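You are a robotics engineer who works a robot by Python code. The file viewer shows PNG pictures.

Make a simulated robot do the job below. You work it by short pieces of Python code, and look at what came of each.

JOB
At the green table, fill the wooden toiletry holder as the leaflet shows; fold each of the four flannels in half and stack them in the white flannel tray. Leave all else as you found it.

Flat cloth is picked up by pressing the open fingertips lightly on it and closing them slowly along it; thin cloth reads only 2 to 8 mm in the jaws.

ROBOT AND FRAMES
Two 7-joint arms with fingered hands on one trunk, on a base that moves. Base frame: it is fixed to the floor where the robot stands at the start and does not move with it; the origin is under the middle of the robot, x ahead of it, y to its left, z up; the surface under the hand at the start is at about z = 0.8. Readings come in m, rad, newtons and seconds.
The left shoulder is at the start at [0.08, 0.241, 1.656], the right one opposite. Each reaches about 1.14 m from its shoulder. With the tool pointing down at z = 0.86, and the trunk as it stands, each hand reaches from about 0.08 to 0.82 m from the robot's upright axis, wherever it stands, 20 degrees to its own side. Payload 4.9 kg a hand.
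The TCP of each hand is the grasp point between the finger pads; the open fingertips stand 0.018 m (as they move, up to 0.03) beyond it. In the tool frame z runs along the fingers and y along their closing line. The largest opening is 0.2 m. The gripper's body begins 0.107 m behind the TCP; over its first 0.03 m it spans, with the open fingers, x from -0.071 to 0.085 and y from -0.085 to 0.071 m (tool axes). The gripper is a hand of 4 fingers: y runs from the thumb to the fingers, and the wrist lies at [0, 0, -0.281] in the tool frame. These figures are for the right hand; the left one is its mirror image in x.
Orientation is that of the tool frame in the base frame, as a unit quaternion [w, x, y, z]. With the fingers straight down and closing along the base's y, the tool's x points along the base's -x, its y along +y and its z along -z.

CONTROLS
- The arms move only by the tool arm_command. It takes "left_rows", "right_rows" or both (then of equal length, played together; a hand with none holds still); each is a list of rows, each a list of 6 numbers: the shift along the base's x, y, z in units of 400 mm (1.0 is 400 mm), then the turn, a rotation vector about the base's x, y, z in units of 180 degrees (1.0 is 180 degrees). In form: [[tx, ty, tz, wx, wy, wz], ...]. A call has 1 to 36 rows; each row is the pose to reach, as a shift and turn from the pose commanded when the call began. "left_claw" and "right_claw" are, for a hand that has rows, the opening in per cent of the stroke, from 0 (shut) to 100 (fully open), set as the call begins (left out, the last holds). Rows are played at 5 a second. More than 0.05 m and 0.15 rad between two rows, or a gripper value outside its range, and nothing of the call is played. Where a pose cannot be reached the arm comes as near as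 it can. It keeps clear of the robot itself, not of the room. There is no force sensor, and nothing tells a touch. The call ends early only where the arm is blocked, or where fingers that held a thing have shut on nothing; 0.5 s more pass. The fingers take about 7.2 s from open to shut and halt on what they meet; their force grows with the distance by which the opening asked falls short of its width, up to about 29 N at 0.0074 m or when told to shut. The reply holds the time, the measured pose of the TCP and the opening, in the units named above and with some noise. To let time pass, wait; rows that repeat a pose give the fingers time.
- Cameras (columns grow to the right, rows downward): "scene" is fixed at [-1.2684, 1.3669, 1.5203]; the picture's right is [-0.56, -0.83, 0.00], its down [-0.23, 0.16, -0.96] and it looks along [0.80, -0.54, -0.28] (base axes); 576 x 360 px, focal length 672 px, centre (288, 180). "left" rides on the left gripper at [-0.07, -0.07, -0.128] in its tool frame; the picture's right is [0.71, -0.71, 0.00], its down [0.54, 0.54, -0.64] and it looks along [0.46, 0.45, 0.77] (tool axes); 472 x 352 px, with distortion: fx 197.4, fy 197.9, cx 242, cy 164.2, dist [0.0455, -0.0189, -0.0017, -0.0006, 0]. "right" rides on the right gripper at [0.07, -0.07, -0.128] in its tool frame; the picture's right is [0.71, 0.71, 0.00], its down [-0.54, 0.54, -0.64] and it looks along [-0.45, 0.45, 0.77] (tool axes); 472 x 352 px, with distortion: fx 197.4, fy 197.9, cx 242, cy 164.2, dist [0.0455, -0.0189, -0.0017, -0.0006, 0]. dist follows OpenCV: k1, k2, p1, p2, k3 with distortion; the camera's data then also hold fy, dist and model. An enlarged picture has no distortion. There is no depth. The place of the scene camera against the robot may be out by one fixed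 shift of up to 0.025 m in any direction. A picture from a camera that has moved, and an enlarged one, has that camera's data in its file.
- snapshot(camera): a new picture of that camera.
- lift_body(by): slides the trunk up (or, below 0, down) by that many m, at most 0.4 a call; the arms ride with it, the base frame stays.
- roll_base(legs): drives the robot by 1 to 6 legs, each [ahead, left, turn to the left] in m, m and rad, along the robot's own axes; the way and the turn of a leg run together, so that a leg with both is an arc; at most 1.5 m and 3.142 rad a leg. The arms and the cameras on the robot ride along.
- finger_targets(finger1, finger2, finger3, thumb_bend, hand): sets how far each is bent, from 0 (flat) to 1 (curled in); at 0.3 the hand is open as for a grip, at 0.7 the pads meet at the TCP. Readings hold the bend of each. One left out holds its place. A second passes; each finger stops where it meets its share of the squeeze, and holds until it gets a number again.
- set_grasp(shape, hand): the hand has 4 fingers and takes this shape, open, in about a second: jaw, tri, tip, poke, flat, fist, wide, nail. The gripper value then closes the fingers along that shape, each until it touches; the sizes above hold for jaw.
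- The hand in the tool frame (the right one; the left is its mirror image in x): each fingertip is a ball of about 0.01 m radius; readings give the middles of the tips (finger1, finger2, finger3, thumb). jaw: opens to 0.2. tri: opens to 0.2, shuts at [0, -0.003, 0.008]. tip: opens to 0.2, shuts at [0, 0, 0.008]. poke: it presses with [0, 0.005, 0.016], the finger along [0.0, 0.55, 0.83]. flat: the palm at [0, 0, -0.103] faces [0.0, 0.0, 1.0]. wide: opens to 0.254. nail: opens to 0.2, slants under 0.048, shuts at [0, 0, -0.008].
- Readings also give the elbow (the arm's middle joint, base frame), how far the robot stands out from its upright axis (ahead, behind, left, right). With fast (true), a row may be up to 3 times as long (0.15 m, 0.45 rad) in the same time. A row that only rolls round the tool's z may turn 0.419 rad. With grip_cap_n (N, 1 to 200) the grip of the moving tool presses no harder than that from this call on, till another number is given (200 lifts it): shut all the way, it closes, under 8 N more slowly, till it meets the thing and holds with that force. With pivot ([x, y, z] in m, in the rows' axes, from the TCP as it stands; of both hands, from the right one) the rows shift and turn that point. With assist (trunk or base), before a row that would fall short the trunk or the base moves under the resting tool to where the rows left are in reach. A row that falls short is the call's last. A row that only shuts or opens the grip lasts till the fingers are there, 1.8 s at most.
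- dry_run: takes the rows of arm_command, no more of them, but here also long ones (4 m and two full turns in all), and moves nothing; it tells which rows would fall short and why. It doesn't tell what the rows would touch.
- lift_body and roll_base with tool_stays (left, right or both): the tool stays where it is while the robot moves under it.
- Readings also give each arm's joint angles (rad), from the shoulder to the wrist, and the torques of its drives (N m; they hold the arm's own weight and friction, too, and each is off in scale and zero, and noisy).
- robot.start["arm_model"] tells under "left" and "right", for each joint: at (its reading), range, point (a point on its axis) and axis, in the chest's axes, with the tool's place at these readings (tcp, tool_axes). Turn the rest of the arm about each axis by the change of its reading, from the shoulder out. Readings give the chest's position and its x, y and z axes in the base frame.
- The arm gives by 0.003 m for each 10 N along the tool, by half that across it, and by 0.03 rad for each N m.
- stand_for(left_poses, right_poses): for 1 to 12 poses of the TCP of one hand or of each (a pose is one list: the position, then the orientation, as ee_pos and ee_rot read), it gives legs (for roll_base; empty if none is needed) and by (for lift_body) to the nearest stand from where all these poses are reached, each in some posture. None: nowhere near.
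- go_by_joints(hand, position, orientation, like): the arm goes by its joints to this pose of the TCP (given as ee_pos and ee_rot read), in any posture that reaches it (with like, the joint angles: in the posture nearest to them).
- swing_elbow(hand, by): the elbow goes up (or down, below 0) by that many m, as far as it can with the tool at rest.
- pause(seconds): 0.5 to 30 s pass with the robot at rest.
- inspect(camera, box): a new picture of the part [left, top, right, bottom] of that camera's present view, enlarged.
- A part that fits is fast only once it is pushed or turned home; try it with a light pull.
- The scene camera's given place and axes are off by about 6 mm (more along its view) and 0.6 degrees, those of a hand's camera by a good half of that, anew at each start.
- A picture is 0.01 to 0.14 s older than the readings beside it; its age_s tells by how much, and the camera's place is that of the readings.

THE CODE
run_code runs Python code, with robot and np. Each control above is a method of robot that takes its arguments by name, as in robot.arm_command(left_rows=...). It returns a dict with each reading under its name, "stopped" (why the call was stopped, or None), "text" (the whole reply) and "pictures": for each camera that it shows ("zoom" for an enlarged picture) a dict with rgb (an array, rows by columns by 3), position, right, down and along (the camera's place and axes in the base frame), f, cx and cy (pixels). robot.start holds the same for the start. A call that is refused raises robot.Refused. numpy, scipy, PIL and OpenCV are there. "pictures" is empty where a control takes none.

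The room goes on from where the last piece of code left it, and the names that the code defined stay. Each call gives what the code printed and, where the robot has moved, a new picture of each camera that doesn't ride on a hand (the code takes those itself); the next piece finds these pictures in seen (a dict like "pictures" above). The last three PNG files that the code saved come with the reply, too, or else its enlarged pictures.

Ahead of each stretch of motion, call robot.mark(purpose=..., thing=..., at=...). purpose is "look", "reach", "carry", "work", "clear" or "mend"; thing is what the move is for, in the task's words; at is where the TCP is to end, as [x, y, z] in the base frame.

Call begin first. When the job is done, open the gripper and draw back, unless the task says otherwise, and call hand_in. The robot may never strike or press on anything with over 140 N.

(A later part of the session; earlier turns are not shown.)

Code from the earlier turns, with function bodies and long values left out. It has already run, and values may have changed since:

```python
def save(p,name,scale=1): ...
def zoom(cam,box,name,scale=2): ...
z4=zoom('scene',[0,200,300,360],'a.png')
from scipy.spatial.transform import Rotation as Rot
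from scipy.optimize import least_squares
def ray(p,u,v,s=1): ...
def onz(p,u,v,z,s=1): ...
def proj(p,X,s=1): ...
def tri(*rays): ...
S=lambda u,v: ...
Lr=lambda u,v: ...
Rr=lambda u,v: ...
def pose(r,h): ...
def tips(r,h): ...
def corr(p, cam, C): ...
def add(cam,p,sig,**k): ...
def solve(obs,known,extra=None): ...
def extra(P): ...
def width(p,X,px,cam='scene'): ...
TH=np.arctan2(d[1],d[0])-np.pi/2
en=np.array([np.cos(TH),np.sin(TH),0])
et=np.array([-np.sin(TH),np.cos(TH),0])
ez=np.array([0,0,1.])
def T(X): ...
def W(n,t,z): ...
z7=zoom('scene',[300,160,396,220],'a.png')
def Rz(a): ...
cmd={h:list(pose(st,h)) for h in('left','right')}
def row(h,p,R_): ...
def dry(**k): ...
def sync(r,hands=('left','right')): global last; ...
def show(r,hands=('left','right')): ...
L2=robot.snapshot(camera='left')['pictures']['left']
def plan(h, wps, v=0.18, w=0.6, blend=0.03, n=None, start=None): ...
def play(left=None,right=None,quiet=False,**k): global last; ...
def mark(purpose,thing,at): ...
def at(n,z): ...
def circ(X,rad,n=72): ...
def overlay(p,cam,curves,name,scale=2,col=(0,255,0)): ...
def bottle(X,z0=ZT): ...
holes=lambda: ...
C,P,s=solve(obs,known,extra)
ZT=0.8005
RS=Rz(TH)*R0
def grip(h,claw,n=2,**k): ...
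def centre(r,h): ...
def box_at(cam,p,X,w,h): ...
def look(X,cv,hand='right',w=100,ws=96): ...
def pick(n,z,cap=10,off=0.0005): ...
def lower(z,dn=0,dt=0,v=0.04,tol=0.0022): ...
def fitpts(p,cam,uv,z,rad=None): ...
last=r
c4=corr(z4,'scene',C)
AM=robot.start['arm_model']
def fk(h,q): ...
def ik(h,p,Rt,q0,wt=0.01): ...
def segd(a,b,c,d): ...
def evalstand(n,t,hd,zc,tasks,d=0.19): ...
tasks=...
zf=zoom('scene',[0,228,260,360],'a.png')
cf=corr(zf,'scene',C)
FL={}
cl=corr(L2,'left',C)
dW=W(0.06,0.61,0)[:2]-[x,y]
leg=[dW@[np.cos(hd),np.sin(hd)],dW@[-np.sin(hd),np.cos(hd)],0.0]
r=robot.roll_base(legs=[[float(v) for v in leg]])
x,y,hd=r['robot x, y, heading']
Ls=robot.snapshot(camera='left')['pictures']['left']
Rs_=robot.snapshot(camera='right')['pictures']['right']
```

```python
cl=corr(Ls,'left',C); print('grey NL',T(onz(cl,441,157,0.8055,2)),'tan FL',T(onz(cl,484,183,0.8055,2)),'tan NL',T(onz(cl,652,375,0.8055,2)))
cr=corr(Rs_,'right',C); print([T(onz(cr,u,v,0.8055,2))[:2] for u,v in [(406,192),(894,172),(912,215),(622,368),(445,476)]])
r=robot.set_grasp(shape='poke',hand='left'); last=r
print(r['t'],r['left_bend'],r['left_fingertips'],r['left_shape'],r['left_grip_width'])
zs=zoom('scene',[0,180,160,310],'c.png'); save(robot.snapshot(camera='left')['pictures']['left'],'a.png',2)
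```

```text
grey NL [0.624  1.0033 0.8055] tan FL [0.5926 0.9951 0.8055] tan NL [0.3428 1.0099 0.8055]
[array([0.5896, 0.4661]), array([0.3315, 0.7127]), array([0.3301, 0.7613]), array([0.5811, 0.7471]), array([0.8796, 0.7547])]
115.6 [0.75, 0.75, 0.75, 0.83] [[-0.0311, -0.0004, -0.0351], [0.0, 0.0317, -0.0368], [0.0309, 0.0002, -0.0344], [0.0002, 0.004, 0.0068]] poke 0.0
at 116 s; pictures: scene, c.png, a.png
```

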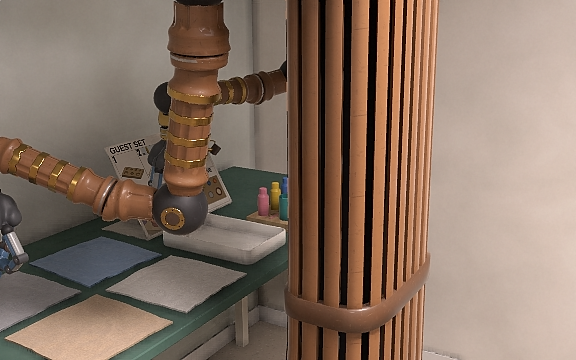

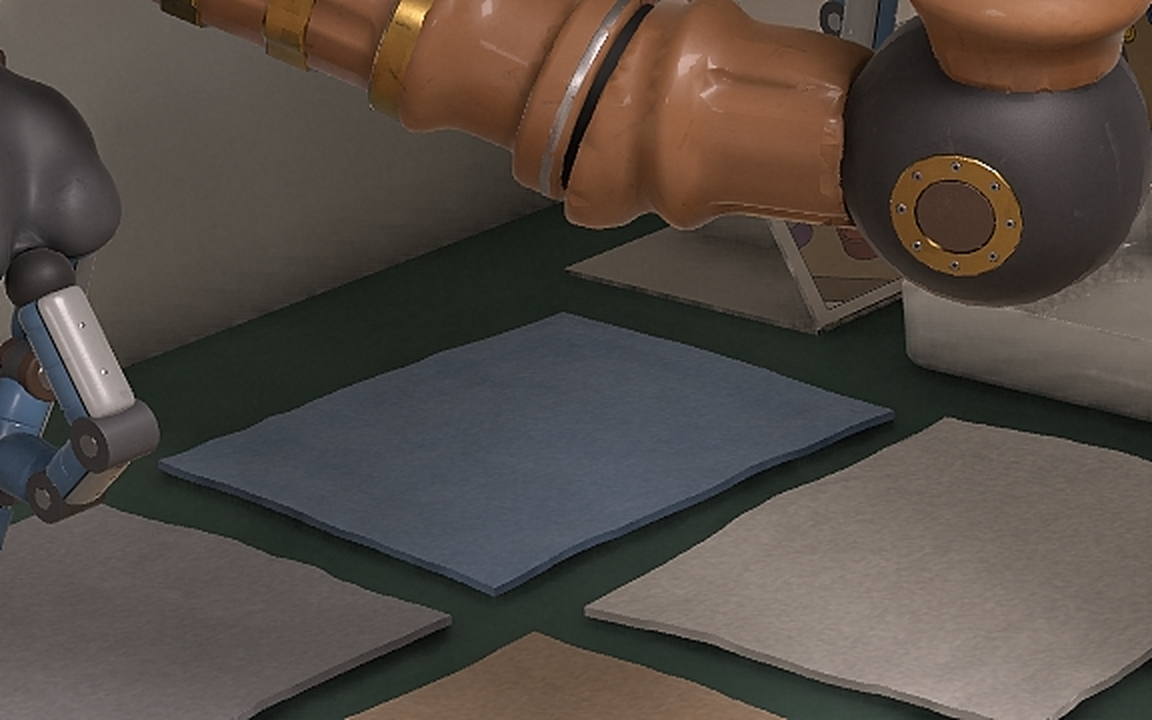

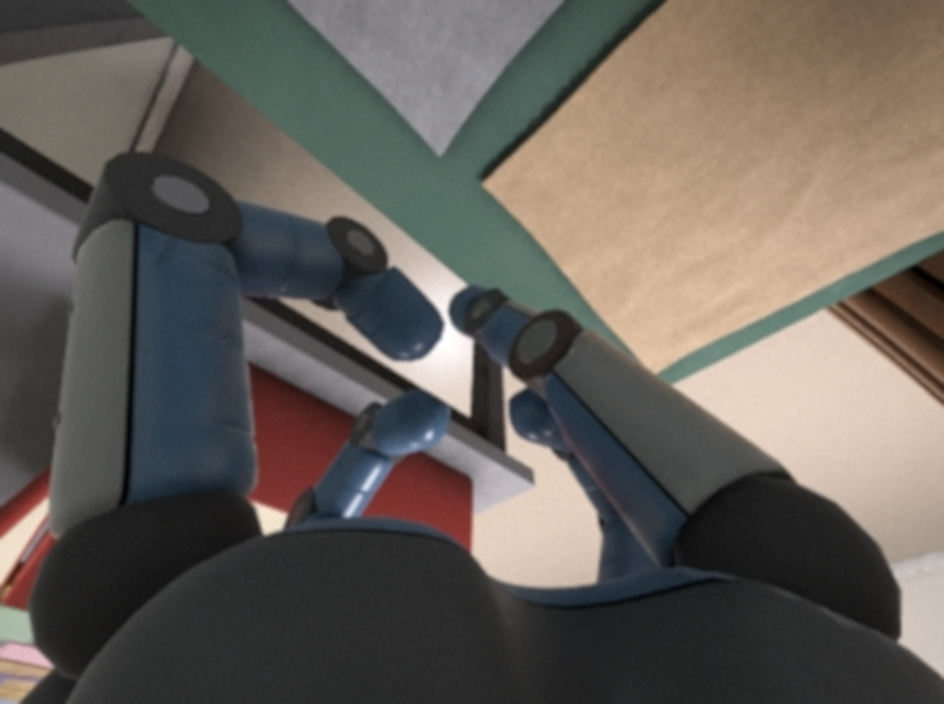

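```python
r=robot.finger_targets(finger2=0.58,thumb_bend=0.58,hand='left'); last=r
print(r['t'],r['left_bend'],r['left_fingertips'],r['left_shape'],r['left_grip_width']); print(r['text'][:300])
zs=zoom('scene',[0,180,160,310],'c.png'); save(robot.snapshot(camera='left')['pictures']['left'],'a.png',2)
```

```text
117.6 [0.75, 0.73, 0.75, 0.36] [[-0.0342, -0.0001, -0.0398], [0.0003, 0.0218, -0.0149], [0.0351, 0.0, -0.0383], [0.0001, -0.0516, 0.0132]] fingers 0.0646
t: 117.6
left_ee_pos: [0.1264, 1.1518, 0.9513]
left_ee_rot: [-0.001, -0.214, 0.977, 0.0]
left_grip_width: 0.0646
left_shape: fingers
left_bend: [0.75, 0.73, 0.75, 0.36]
left_fingertips: [[-0.0342, -0.0001, -0.0398], [0.0003, 0.0218, -0.0149], [0.0351, 0.0, -0.0383], [0.0001, -0.0516, 0.0132]]
left_j
at 118 s; pictures: scene, c.png, a.png
```

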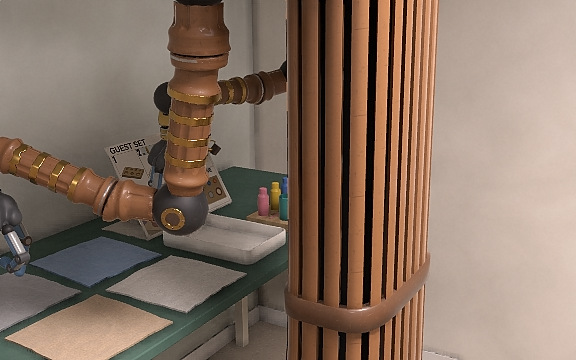

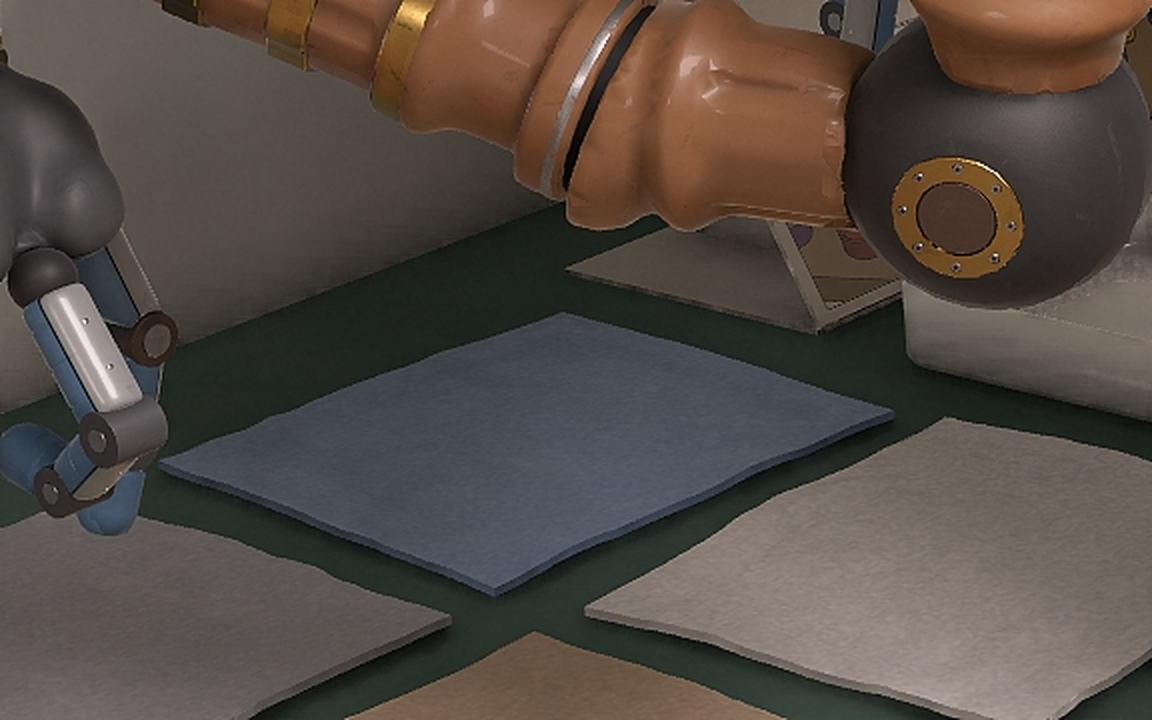

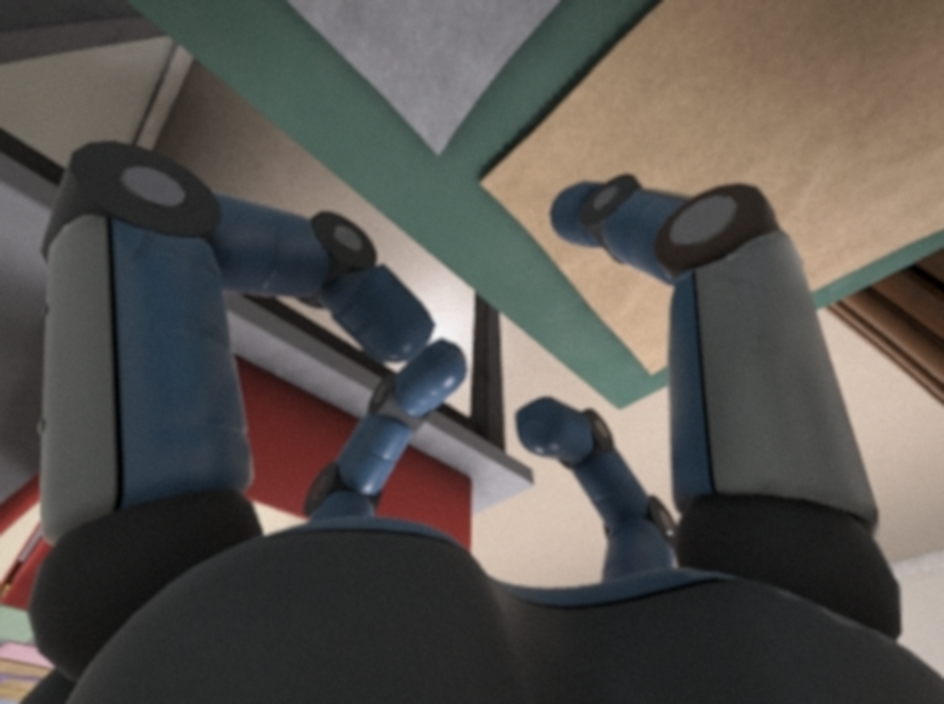

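```python
r=robot.pause(seconds=1.0); last=r
print(r['t'],r['left_bend'],r['left_fingertips'],r['left_shape'],r['left_grip_width'])
```

```text
118.6 [0.75, 0.64, 0.75, 0.57] [[-0.0342, -0.0001, -0.0398], [0.0, 0.0307, -0.0011], [0.0351, 0.0, -0.0383], [0.0006, -0.0389, 0.0054]] fingers 0.0538
at 119 s; pictures: scene
```

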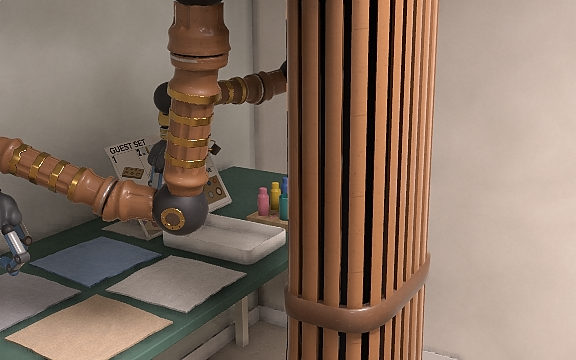

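```python
r=robot.set_grasp(shape='poke',hand='right')
r=robot.finger_targets(finger2=0.58,thumb_bend=0.58,hand='right'); last=r
for h in('left','right'): print(r['t'],r[h+'_bend'],r[h+'_fingertips'])
def pair(c,ang,z,d=0.2,tl=10,tr=10):
    # c=(n,t) centre; ang: direction of right->left hand in T (0 = +n); returns poses
    u=np.cos(ang)*en+np.sin(ang)*et; w=np.cross(ez,u); out={}
    for h,sg,th in(('left',1,tl),('right',-1,tr)):
        R_=Rot.from_rotvec(w*sg*np.radians(th))*Rz(ang)*RS
        tip=W(c[0],c[1],z)+sg*d/2*u
        out[h]=(tip-R_.apply([0,0,0.008]),R_)
    return out
for d,tl,tr in[(0.2,10,10),(0.2,15,5),(0.19,12,12),(0.2,0,0)]:
    q=pair((0.459,0.588),0,0.96,d,tl,tr)
    print(d,tl,tr,T(q['left'][1].apply([0,0,1])),dry(left=[q['left']],right=[q['right']]).split('\n')[0:2])
```

```text
121.5 [0.75, 0.57, 0.75, 0.58] [[-0.0342, -0.0001, -0.0398], [0.0006, 0.0428, 0.0081], [0.0351, 0.0, -0.0383], [0.0006, -0.0405, 0.0074]]
121.5 [0.75, 0.76, 0.75, 0.82] [[0.0355, 0.0007, -0.0387], [0.0004, 0.0276, -0.0327], [-0.0337, -0.0002, -0.0397], [-0.0006, -0.0138, 0.0151]]
0.2 10 10 [-0.1736  0.     -0.9848] ['every row is in reach', 'left fingertips at the last pose, as now bent (base frame): [[0.302, 0.783, 1.001], [0.247, 0.804, 0.961], [0.24, 0.755, 1.012], [0.281, 0.729, 0.962]]']
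0.2 15 5 [-0.2588  0.     -0.9659] ['every row is in reach', 'left fingertips at the last pose, as now bent (base frame): [[0.306, 0.784, 0.997], [0.247, 0.804, 0.961], [0.245, 0.757, 1.014], [0.281, 0.73, 0.962]]']
0.19 12 12 [-0.2079 -0.     -0.9781] ['every row is in reach', 'left fingertips at the last pose, as now bent (base frame): [[0.299, 0.782, 1.0], [0.243, 0.802, 0.961], [0.238, 0.754, 1.013], [0.277, 0.727, 0.962]]']
0.2 0 0 [ 0.  0. -1.] ['every row is in reach', 'left fingertips at the last pose, as now bent (base frame): [[0.295, 0.78, 1.008], [0.247, 0.804, 0.961], [0.233, 0.751, 1.007], [0.281, 0.729, 0.962]]']
at 122 s; pictures: scene
```

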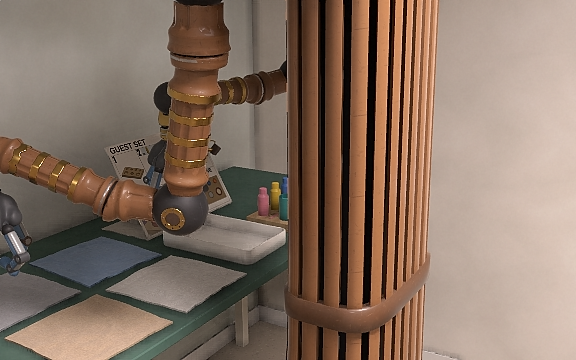

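```python
CW=(0.4595,0.5885); AW=np.radians(1.2)
q=pair(CW,AW,0.965,0.2,12,8)
mark('reach','white flannel',pair(CW,AW,0.812,0.2,12,8)['right'][0])
tl_=plan('left',[(q['left'][0]+0.02*en+0.08*et,q['left'][1]),q['left']],v=0.2); tr_=plan('right',[q['right']],n=9)
r=play(left=tl_,right=tr_)
for h in('left','right'): print(r[h+'_bend'],r[h+'_fingertips'])
def views(zbox=None):
    A=robot.snapshot(camera='left')['pictures']['left']; B=robot.snapshot(camera='right')['pictures']['right']; save(A,'a.png',2); save(B,'b.png',2)
    Z=zoom('scene',zbox,'c.png') if zbox else None
    return A,B,Z
A,B,Z=views([60,150,300,320])
```

```text
t 128.6 stopped None
left T [0.5596 0.5907 0.974 ] cmd err [-1.5506  0.0985  1.1748] rot err [ 0.      0.0001 -0.0033] w 0.0544 elbow [0.2998 0.435  1.47  ] q [-1.29, 1.454, 2.149, 1.761, -1.429, -1.213, 1.058]
right T [0.3578 0.586  0.9726] cmd err [-0.6542 -0.3852 -0.3221] rot err [-0.0016  0.0038 -0.0027] w 0.071 elbow [0.3733 0.1786 1.208 ] q [0.801, 0.777, -2.271, 2.361, 0.438, -1.785, 0.147]
[0.75, 0.57, 0.75, 0.58] [[-0.0342, -0.0001, -0.0398], [0.0006, 0.0428, 0.0081], [0.0351, 0.0, -0.0383], [0.0, -0.0388, 0.0069]]
[0.75, 0.63, 0.75, 0.57] [[0.0355, 0.0007, -0.0387], [0.0, 0.0322, -0.0004], [-0.0337, -0.0002, -0.0397], [0.0002, -0.0569, 0.0157]]
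at 129 s; pictures: scene, a.png, b.png, c.png
```

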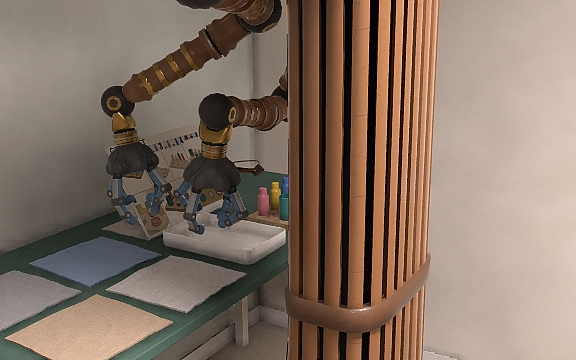

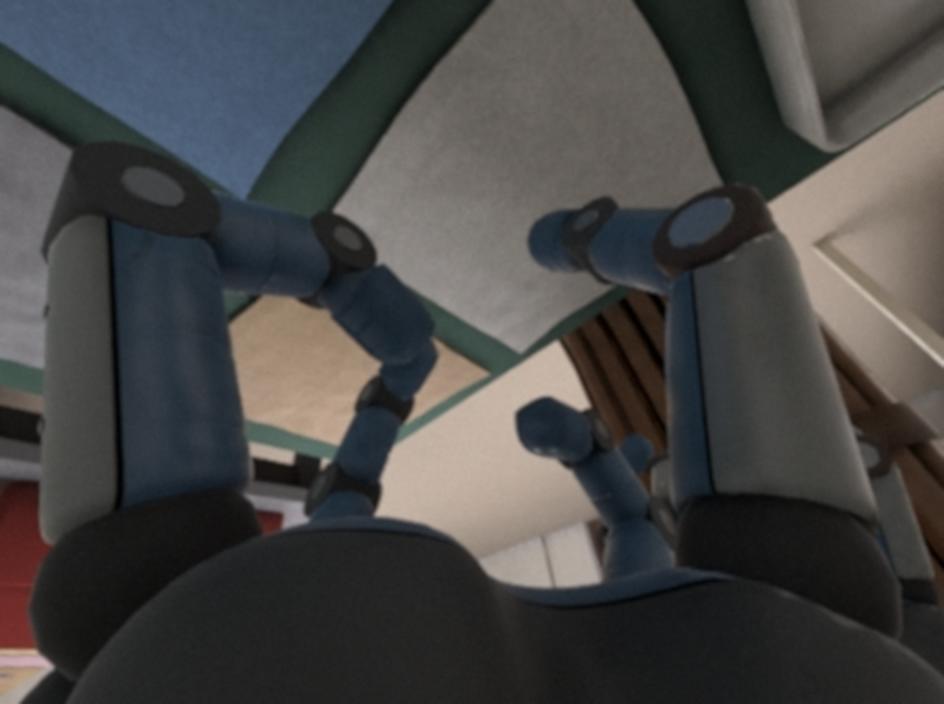

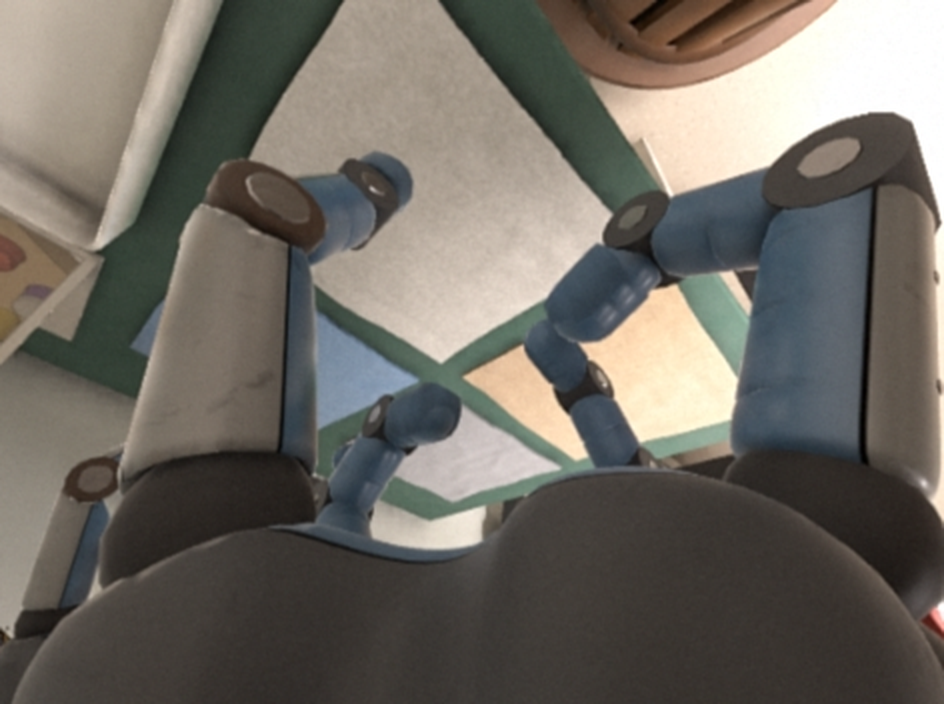

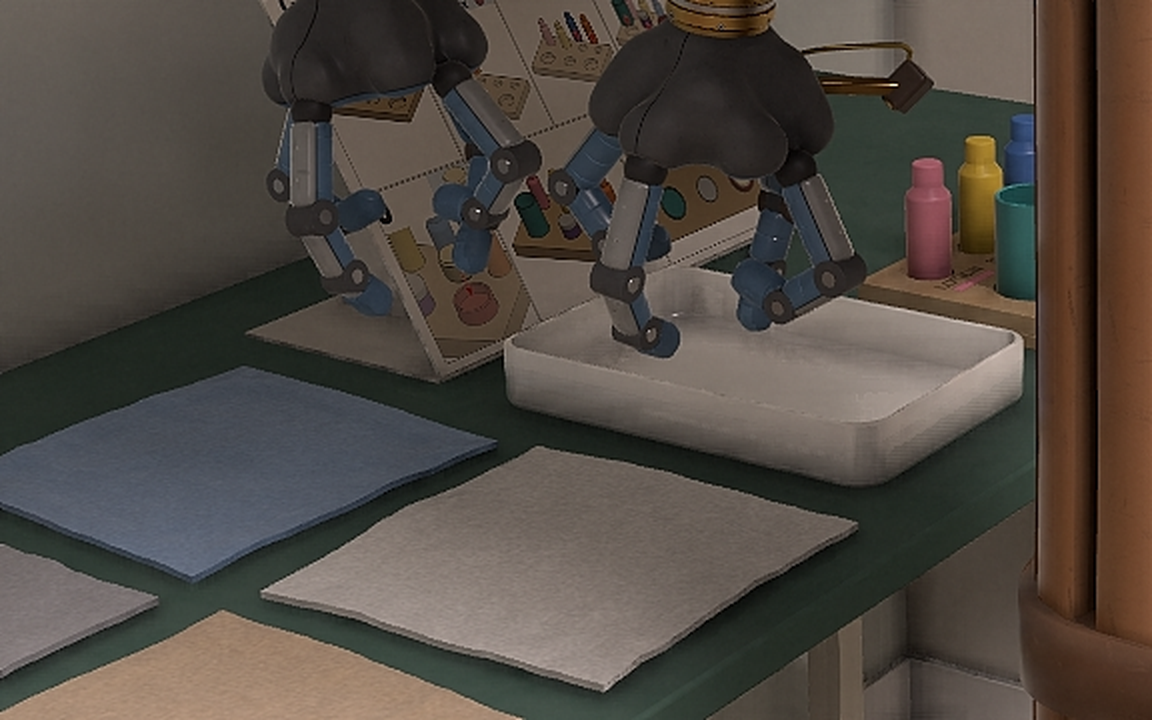

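```python
def fing(r,hands=('left','right')):
    for h in hands: print(r['t'],h,r[h+'_bend'],'w',r[h+'_grip_width'],'f2',r[h+'_fingertips'][1],'th',r[h+'_fingertips'][3],'T',T(tips(r,h))[[1,3]].round(4).tolist())
r=robot.finger_targets(finger2=0.58,thumb_bend=0.58,hand='right'); last=r; fing(r)
r=robot.lift_body(by=-0.116); last=r
for h in cmd: cmd[h][0]=cmd[h][0]-[0,0,0.116]
show(r); fing(r); print(r['chest position'])
A,B,Z=views([90,200,270,320])
```

```text
129.9 left [0.75, 0.57, 0.75, 0.58] w 0.0544 f2 [0.0006, 0.0428, 0.0081] th [0.0, -0.0388, 0.0069] T [[0.5572, 0.6333, 0.9657], [0.5594, 0.5518, 0.9666]]
129.9 right [0.75, 0.6, 0.75, 0.38] w 0.0618 f2 [0.0009, 0.0365, 0.0044] th [0.0001, -0.0471, 0.0112] T [[0.3566, 0.6223, 0.9681], [0.36, 0.5388, 0.9615]]
t 131.9 stopped None
left T [0.56   0.5909 0.8584] cmd err [-1.1534  0.2476  1.5748] rot err [ 0.      0.0001 -0.0033] w 0.0544 elbow [0.3002 0.4359 1.354 ] q [-1.288, 1.452, 2.149, 1.758, -1.431, -1.213, 1.058]
right T [0.3581 0.5862 0.8572] cmd err [-0.3481 -0.1948  0.2779] rot err [-0.0016  0.0038 -0.0027] w 0.052 elbow [0.3711 0.1785 1.092 ] q [0.806, 0.773, -2.271, 2.36, 0.436, -1.785, 0.14]
131.9 left [0.75, 0.57, 0.75, 0.58] w 0.0544 f2 [0.0006, 0.0428, 0.0081] th [0.0, -0.0388, 0.0069] T [[0.557, 0.6336, 0.8506], [0.5592, 0.5521, 0.8516]]
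131.9 right [0.75, 0.57, 0.75, 0.57] w 0.052 f2 [0.0002, 0.0423, 0.007] th [-0.0005, -0.0366, 0.0052] T [[0.358, 0.6285, 0.8502], [0.3599, 0.5496, 0.8521]]
[-0.1889, 0.5791, 1.43]
at 132 s; pictures: scene, a.png, b.png, c.png
```

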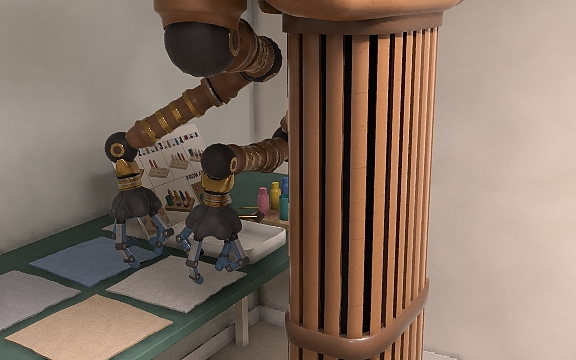

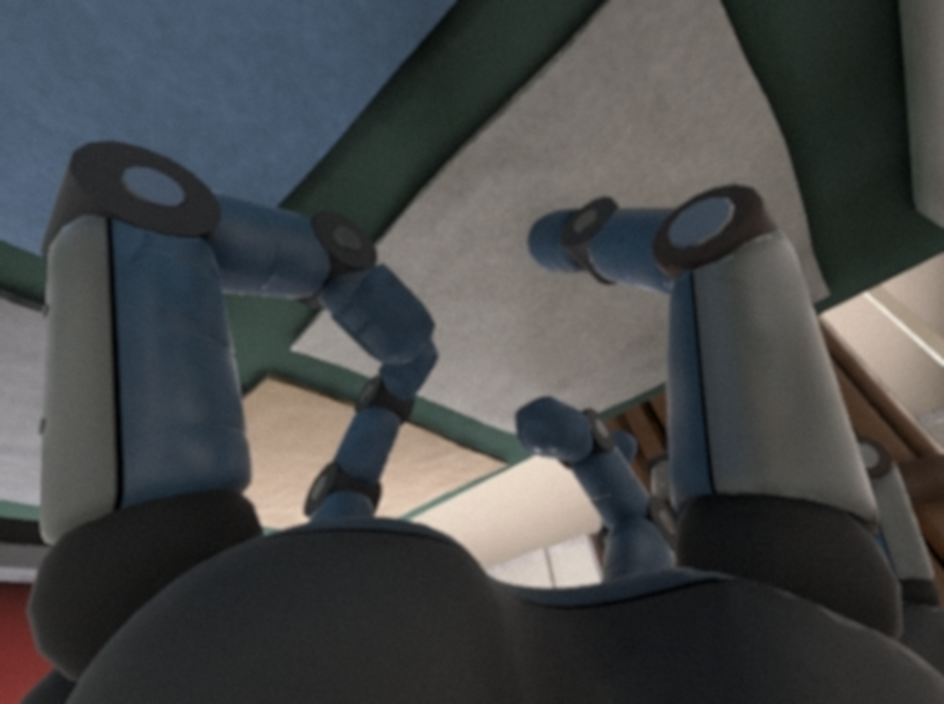

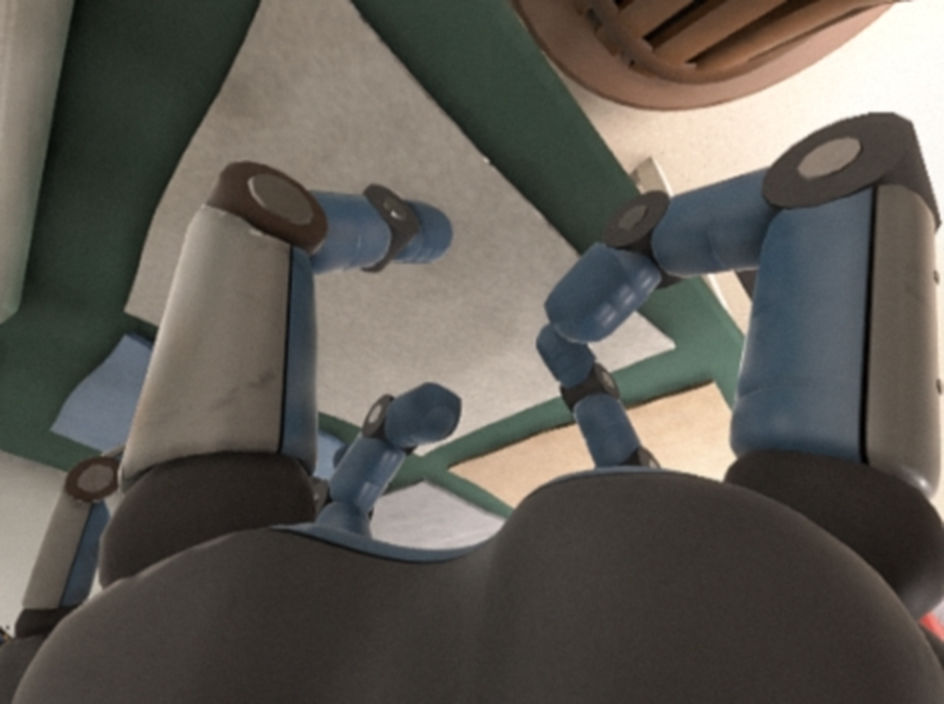

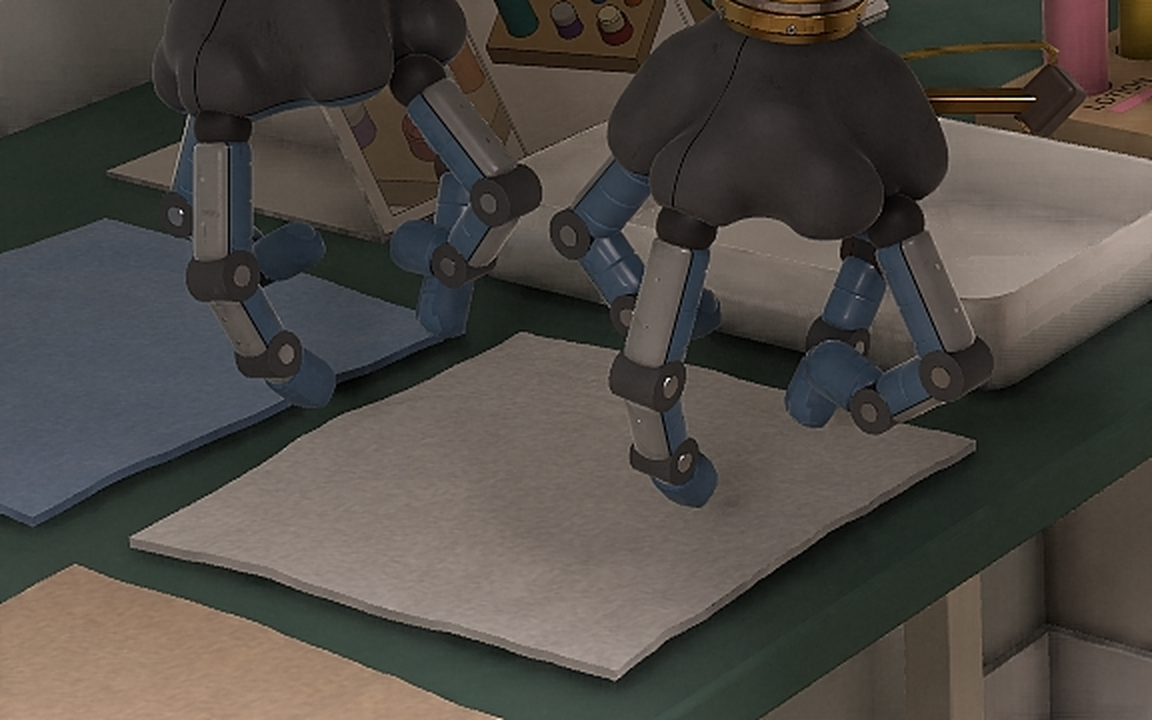

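```python
CW=(0.460,0.587)
q=pair(CW,AW,0.8125,0.2,12,8)
tq0={h:np.array(last[h+'_joint torques']) for h in q}
r=play(left=plan('left',[q['left']],n=6),right=plan('right',[q['right']],n=6)); fing(r)
for h in q: print(h,np.array(r[h+'_joint torques'])-tq0[h])
A,B,Z=views([110,235,255,320])
```

```text
t 133.6 stopped None
left T [0.5601 0.5897 0.8223] cmd err [-1.5208  0.5889  1.9748] rot err [ 0.002   0.0005 -0.0035] w 0.0544 elbow [0.3035 0.4431 1.329 ] q [-1.274, 1.395, 2.173, 1.693, -1.396, -1.189, 1.079]
right T [0.3583 0.5846 0.8212] cmd err [-0.5664 -0.2506  0.7779] rot err [ 0.0022  0.0047 -0.0024] w 0.0518 elbow [0.3685 0.1729 1.093 ] q [0.819, 0.782, -2.33, 2.292, 0.401, -1.693, 0.141]
133.6 left [0.75, 0.57, 0.75, 0.58] w 0.0544 f2 [0.0006, 0.0428, 0.0081] th [0.0, -0.0388, 0.0069] T [[0.5571, 0.6325, 0.8146], [0.5594, 0.5509, 0.8155]]
133.6 right [0.75, 0.57, 0.75, 0.57] w 0.0518 f2 [0.0002, 0.0423, 0.007] th [-0.0005, -0.0366, 0.0052] T [[0.3583, 0.627, 0.8144], [0.3602, 0.5481, 0.816]]
left [-0.7  -0.22  0.94 -0.16  0.16  0.09  0.02]
right [ 1.26  0.76 -0.22 -0.49  0.45  0.02 -0.15]
at 134 s; pictures: scene, a.png, b.png, c.png
```

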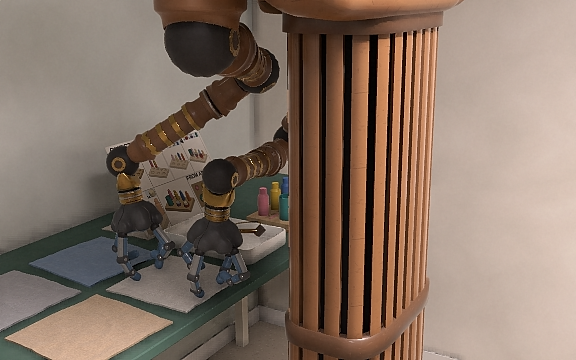

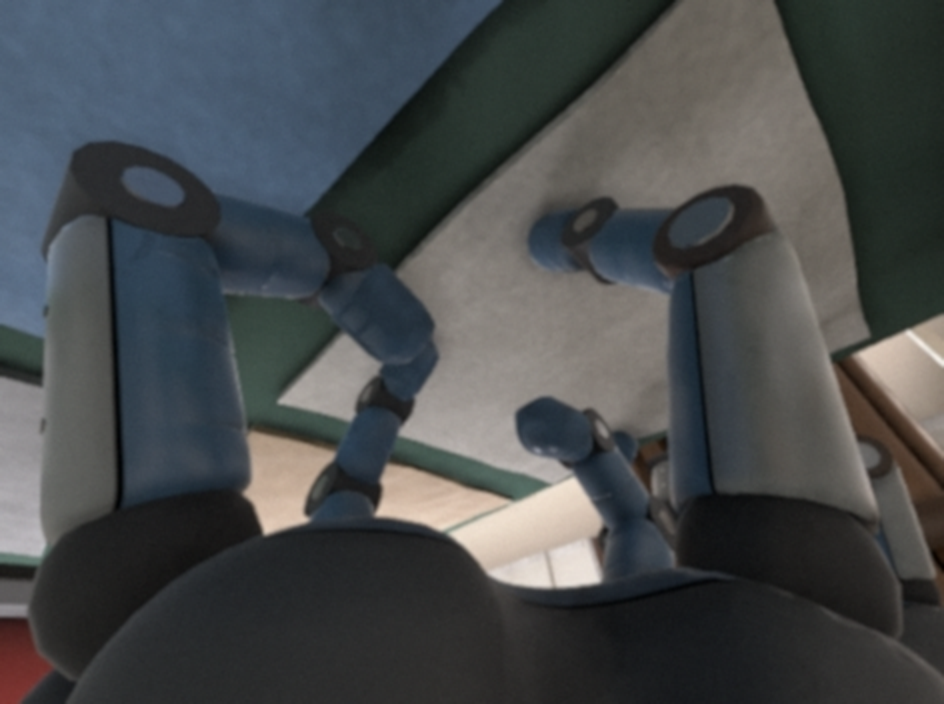

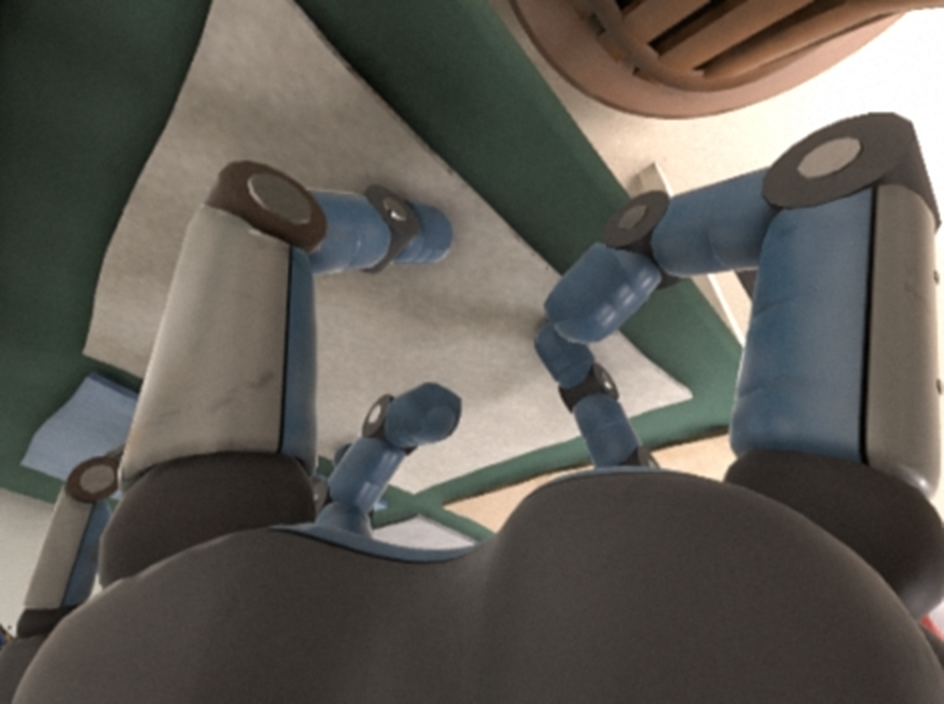

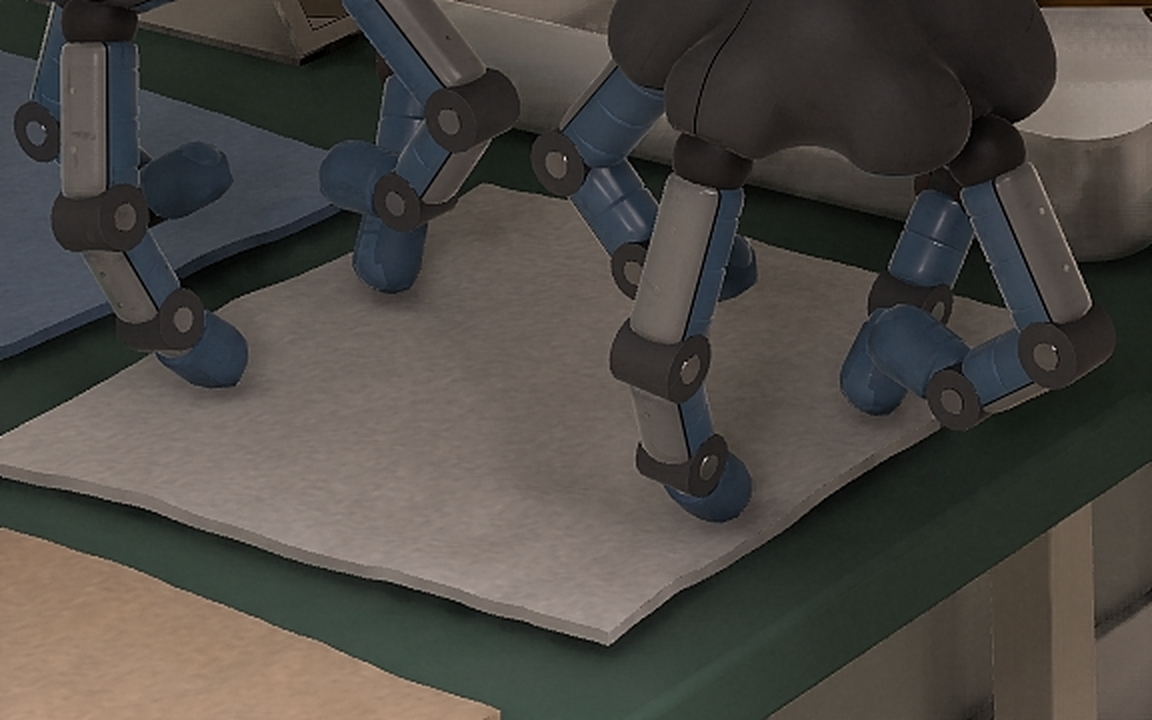

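```python
mark('work','white flannel',pair(CW,AW,0.8095,0.2,12,8)['right'][0])
q=pair(CW,AW,0.8092,0.2,12,8); q['left']=(q['left'][0]-[0,0,0.0005],q['left'][1])
r=play(left=[q['left']],right=[q['right']]); fing(r)
for h in q: print(h,np.array(r[h+'_joint torques'])-tq0[h])
Z=zoom('scene',[110,235,255,320],'c.png')
```

```text
t 134.2 stopped None
left T [0.5606 0.5897 0.8208] cmd err [-1.0739  0.6055  4.2748] rot err [ 0.0052  0.0033 -0.0059] w 0.0542 elbow [0.3035 0.4431 1.327 ] q [-1.274, 1.389, 2.173, 1.686, -1.398, -1.187, 1.084]
right T [0.3579 0.5854 0.8198] cmd err [-0.9969  0.4942  2.6779] rot err [ 0.0079  0.006  -0.0001] w 0.052 elbow [0.3682 0.1721 1.094 ] q [0.822, 0.785, -2.335, 2.29, 0.398, -1.681, 0.141]
134.2 left [0.75, 0.57, 0.75, 0.58] w 0.0542 f2 [0.0013, 0.0419, 0.0079] th [0.0, -0.0388, 0.0069] T [[0.557, 0.6316, 0.8136], [0.5597, 0.551, 0.8138]]
134.2 right [0.75, 0.58, 0.75, 0.57] w 0.052 f2 [-0.0005, 0.0405, 0.0069] th [-0.0005, -0.0366, 0.0052] T [[0.3585, 0.626, 0.8134], [0.3599, 0.5489, 0.8144]]
left [-1.24 -2.11  3.26 -1.03  0.64  0.37  0.03]
right [ 0.87  1.01 -1.4  -1.72  0.51 -0.19 -0.01]
at 134 s; pictures: scene, c.png
```

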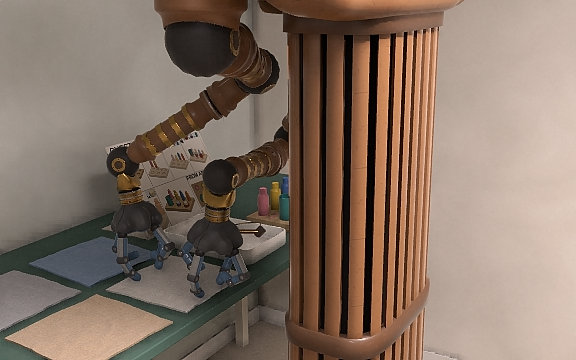

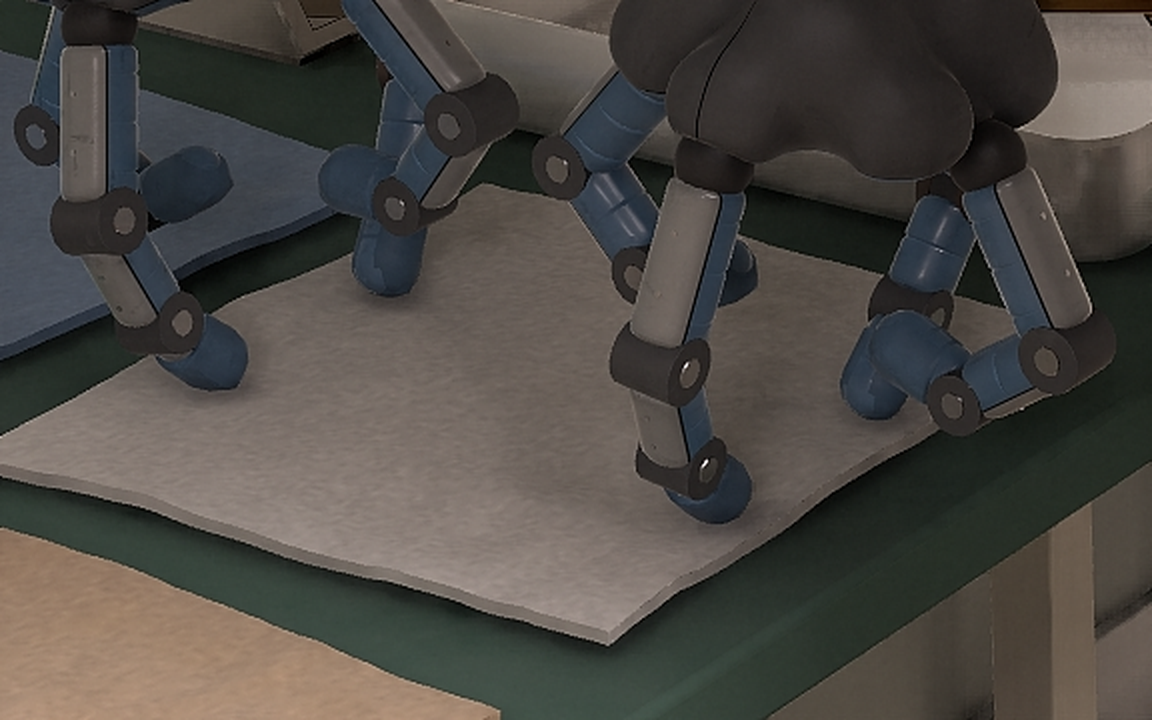

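```python
r=robot.finger_targets(finger2=0.73,thumb_bend=0.73,hand='left'); fing(r)
r=robot.finger_targets(finger2=0.73,thumb_bend=0.73,hand='right'); last=r; fing(r); show(r)
A,B,Z=views([110,235,255,320])
```

```text
135.5 left [0.75, 0.63, 0.75, 0.72] w 0.0397 f2 [0.0001, 0.0248, 0.0108] th [0.0, -0.0029, 0.0038] T [[0.5591, 0.6181, 0.8128], [0.5612, 0.5903, 0.8192]]
135.5 right [0.75, 0.58, 0.75, 0.57] w 0.052 f2 [0.0, 0.0408, 0.0077] th [-0.0005, -0.0366, 0.0052] T [[0.3586, 0.6268, 0.8126], [0.3604, 0.5494, 0.8144]]
136.9 left [0.75, 0.63, 0.75, 0.75] w 0.0397 f2 [0.0014, 0.0233, 0.0116] th [0.0004, -0.0021, 0.0037] T [[0.5579, 0.6182, 0.8131], [0.5608, 0.5927, 0.82]]
136.9 right [0.75, 0.57, 0.75, 0.62] w 0.0542 f2 [-0.0007, 0.0414, 0.0104] th [0.0003, -0.034, 0.0105] T [[0.359, 0.6255, 0.8128], [0.3595, 0.5501, 0.8131]]
t 136.9 stopped None
left T [0.5619 0.5947 0.8236] cmd err [0.3075 5.5797 7.0748] rot err [ 0.0248  0.0078 -0.006 ] w 0.0397 elbow [0.3035 0.4431 1.326 ] q [-1.278, 1.388, 2.164, 1.686, -1.415, -1.185, 1.098]
right T [0.3577 0.5842 0.8233] cmd err [-1.2202 -0.7224  6.1779] rot err [-0.0058 -0.0053 -0.0013] w 0.0542 elbow [0.3698 0.1758 1.093 ] q [0.812, 0.78, -2.327, 2.292, 0.4, -1.709, 0.143]
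at 137 s; pictures: scene, a.png, b.png, c.png
```

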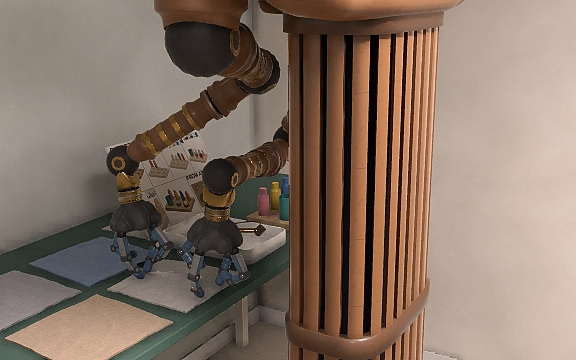

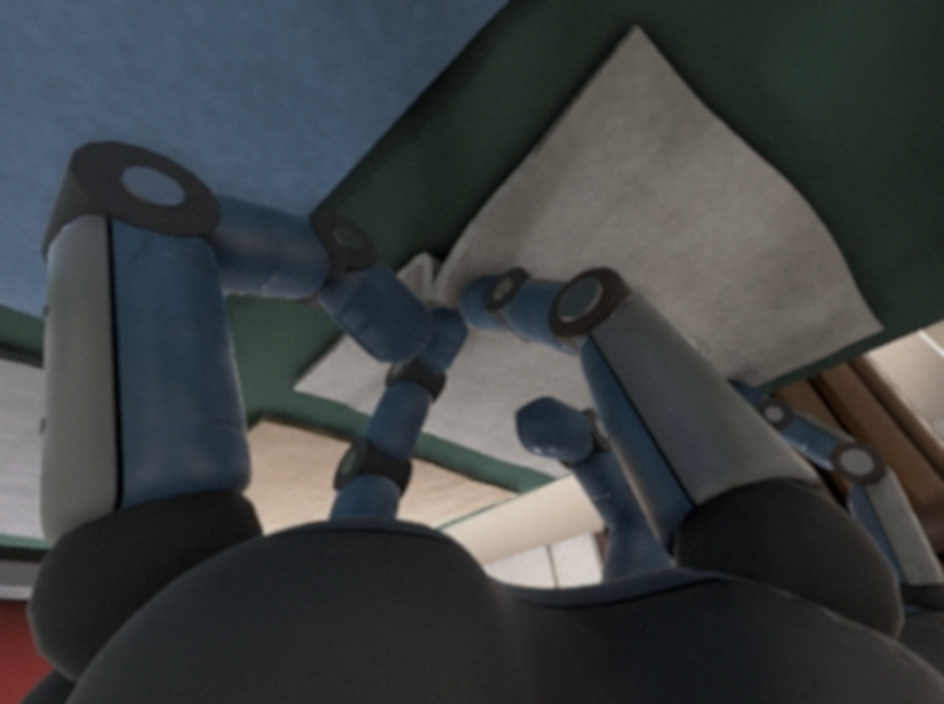

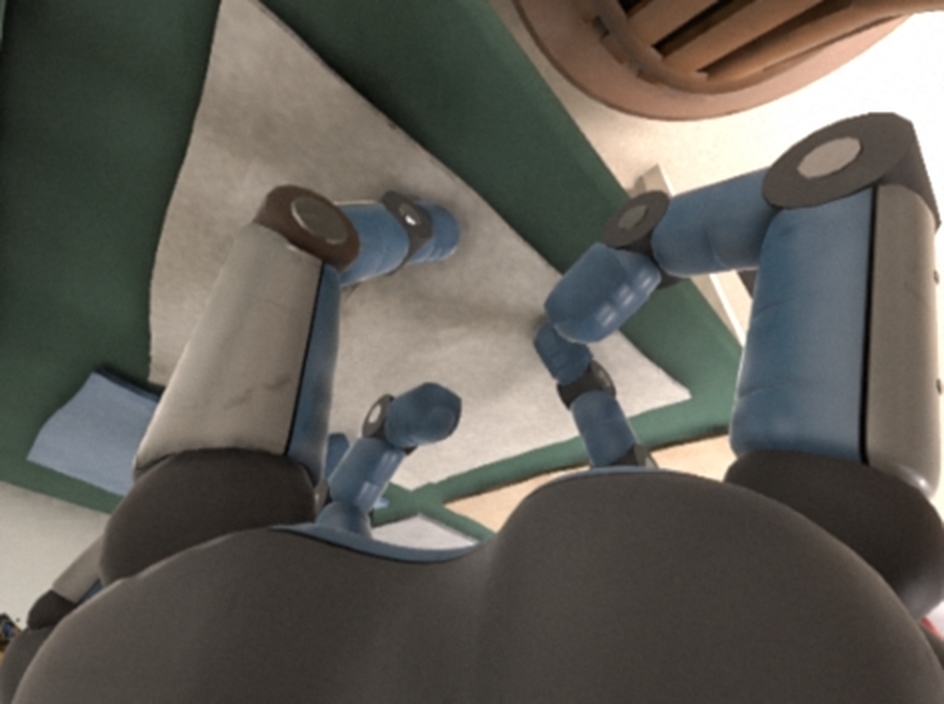

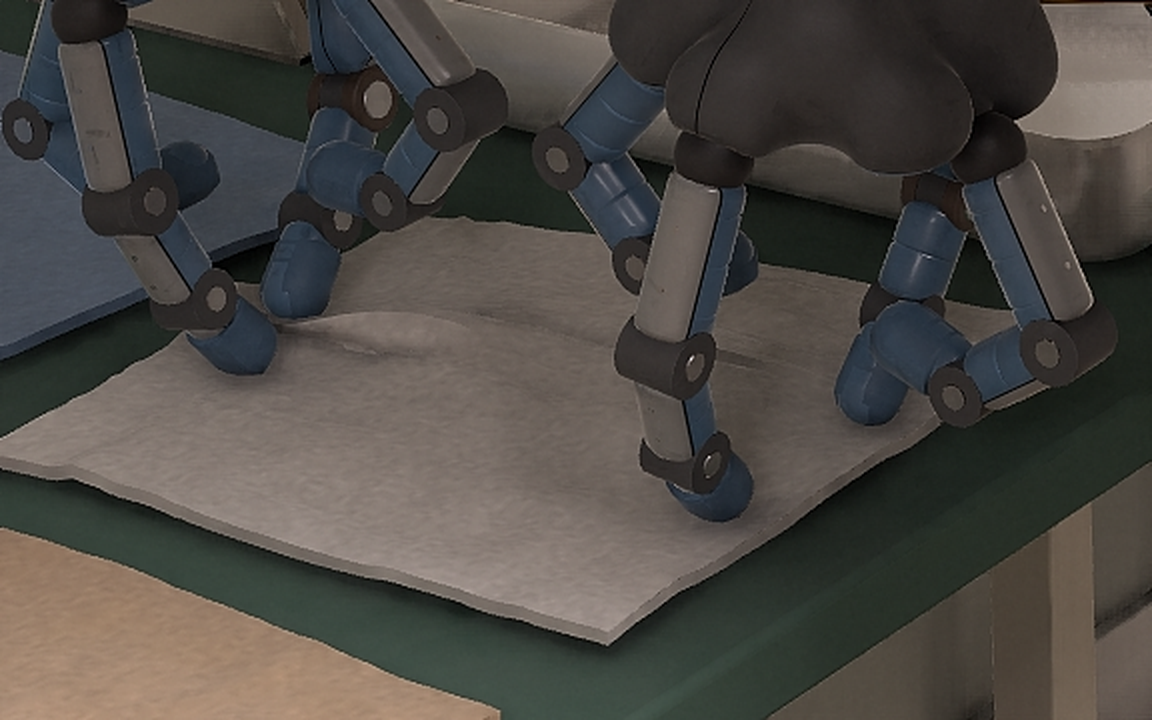

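```python
zoom('left',[170,100,290,200],'a.png'); zoom('right',[150,80,330,230],'b.png'); Z=zoom('scene',[110,245,206,305],'c.png')
```

```text
at 137 s; pictures: a.png, b.png, c.png
```

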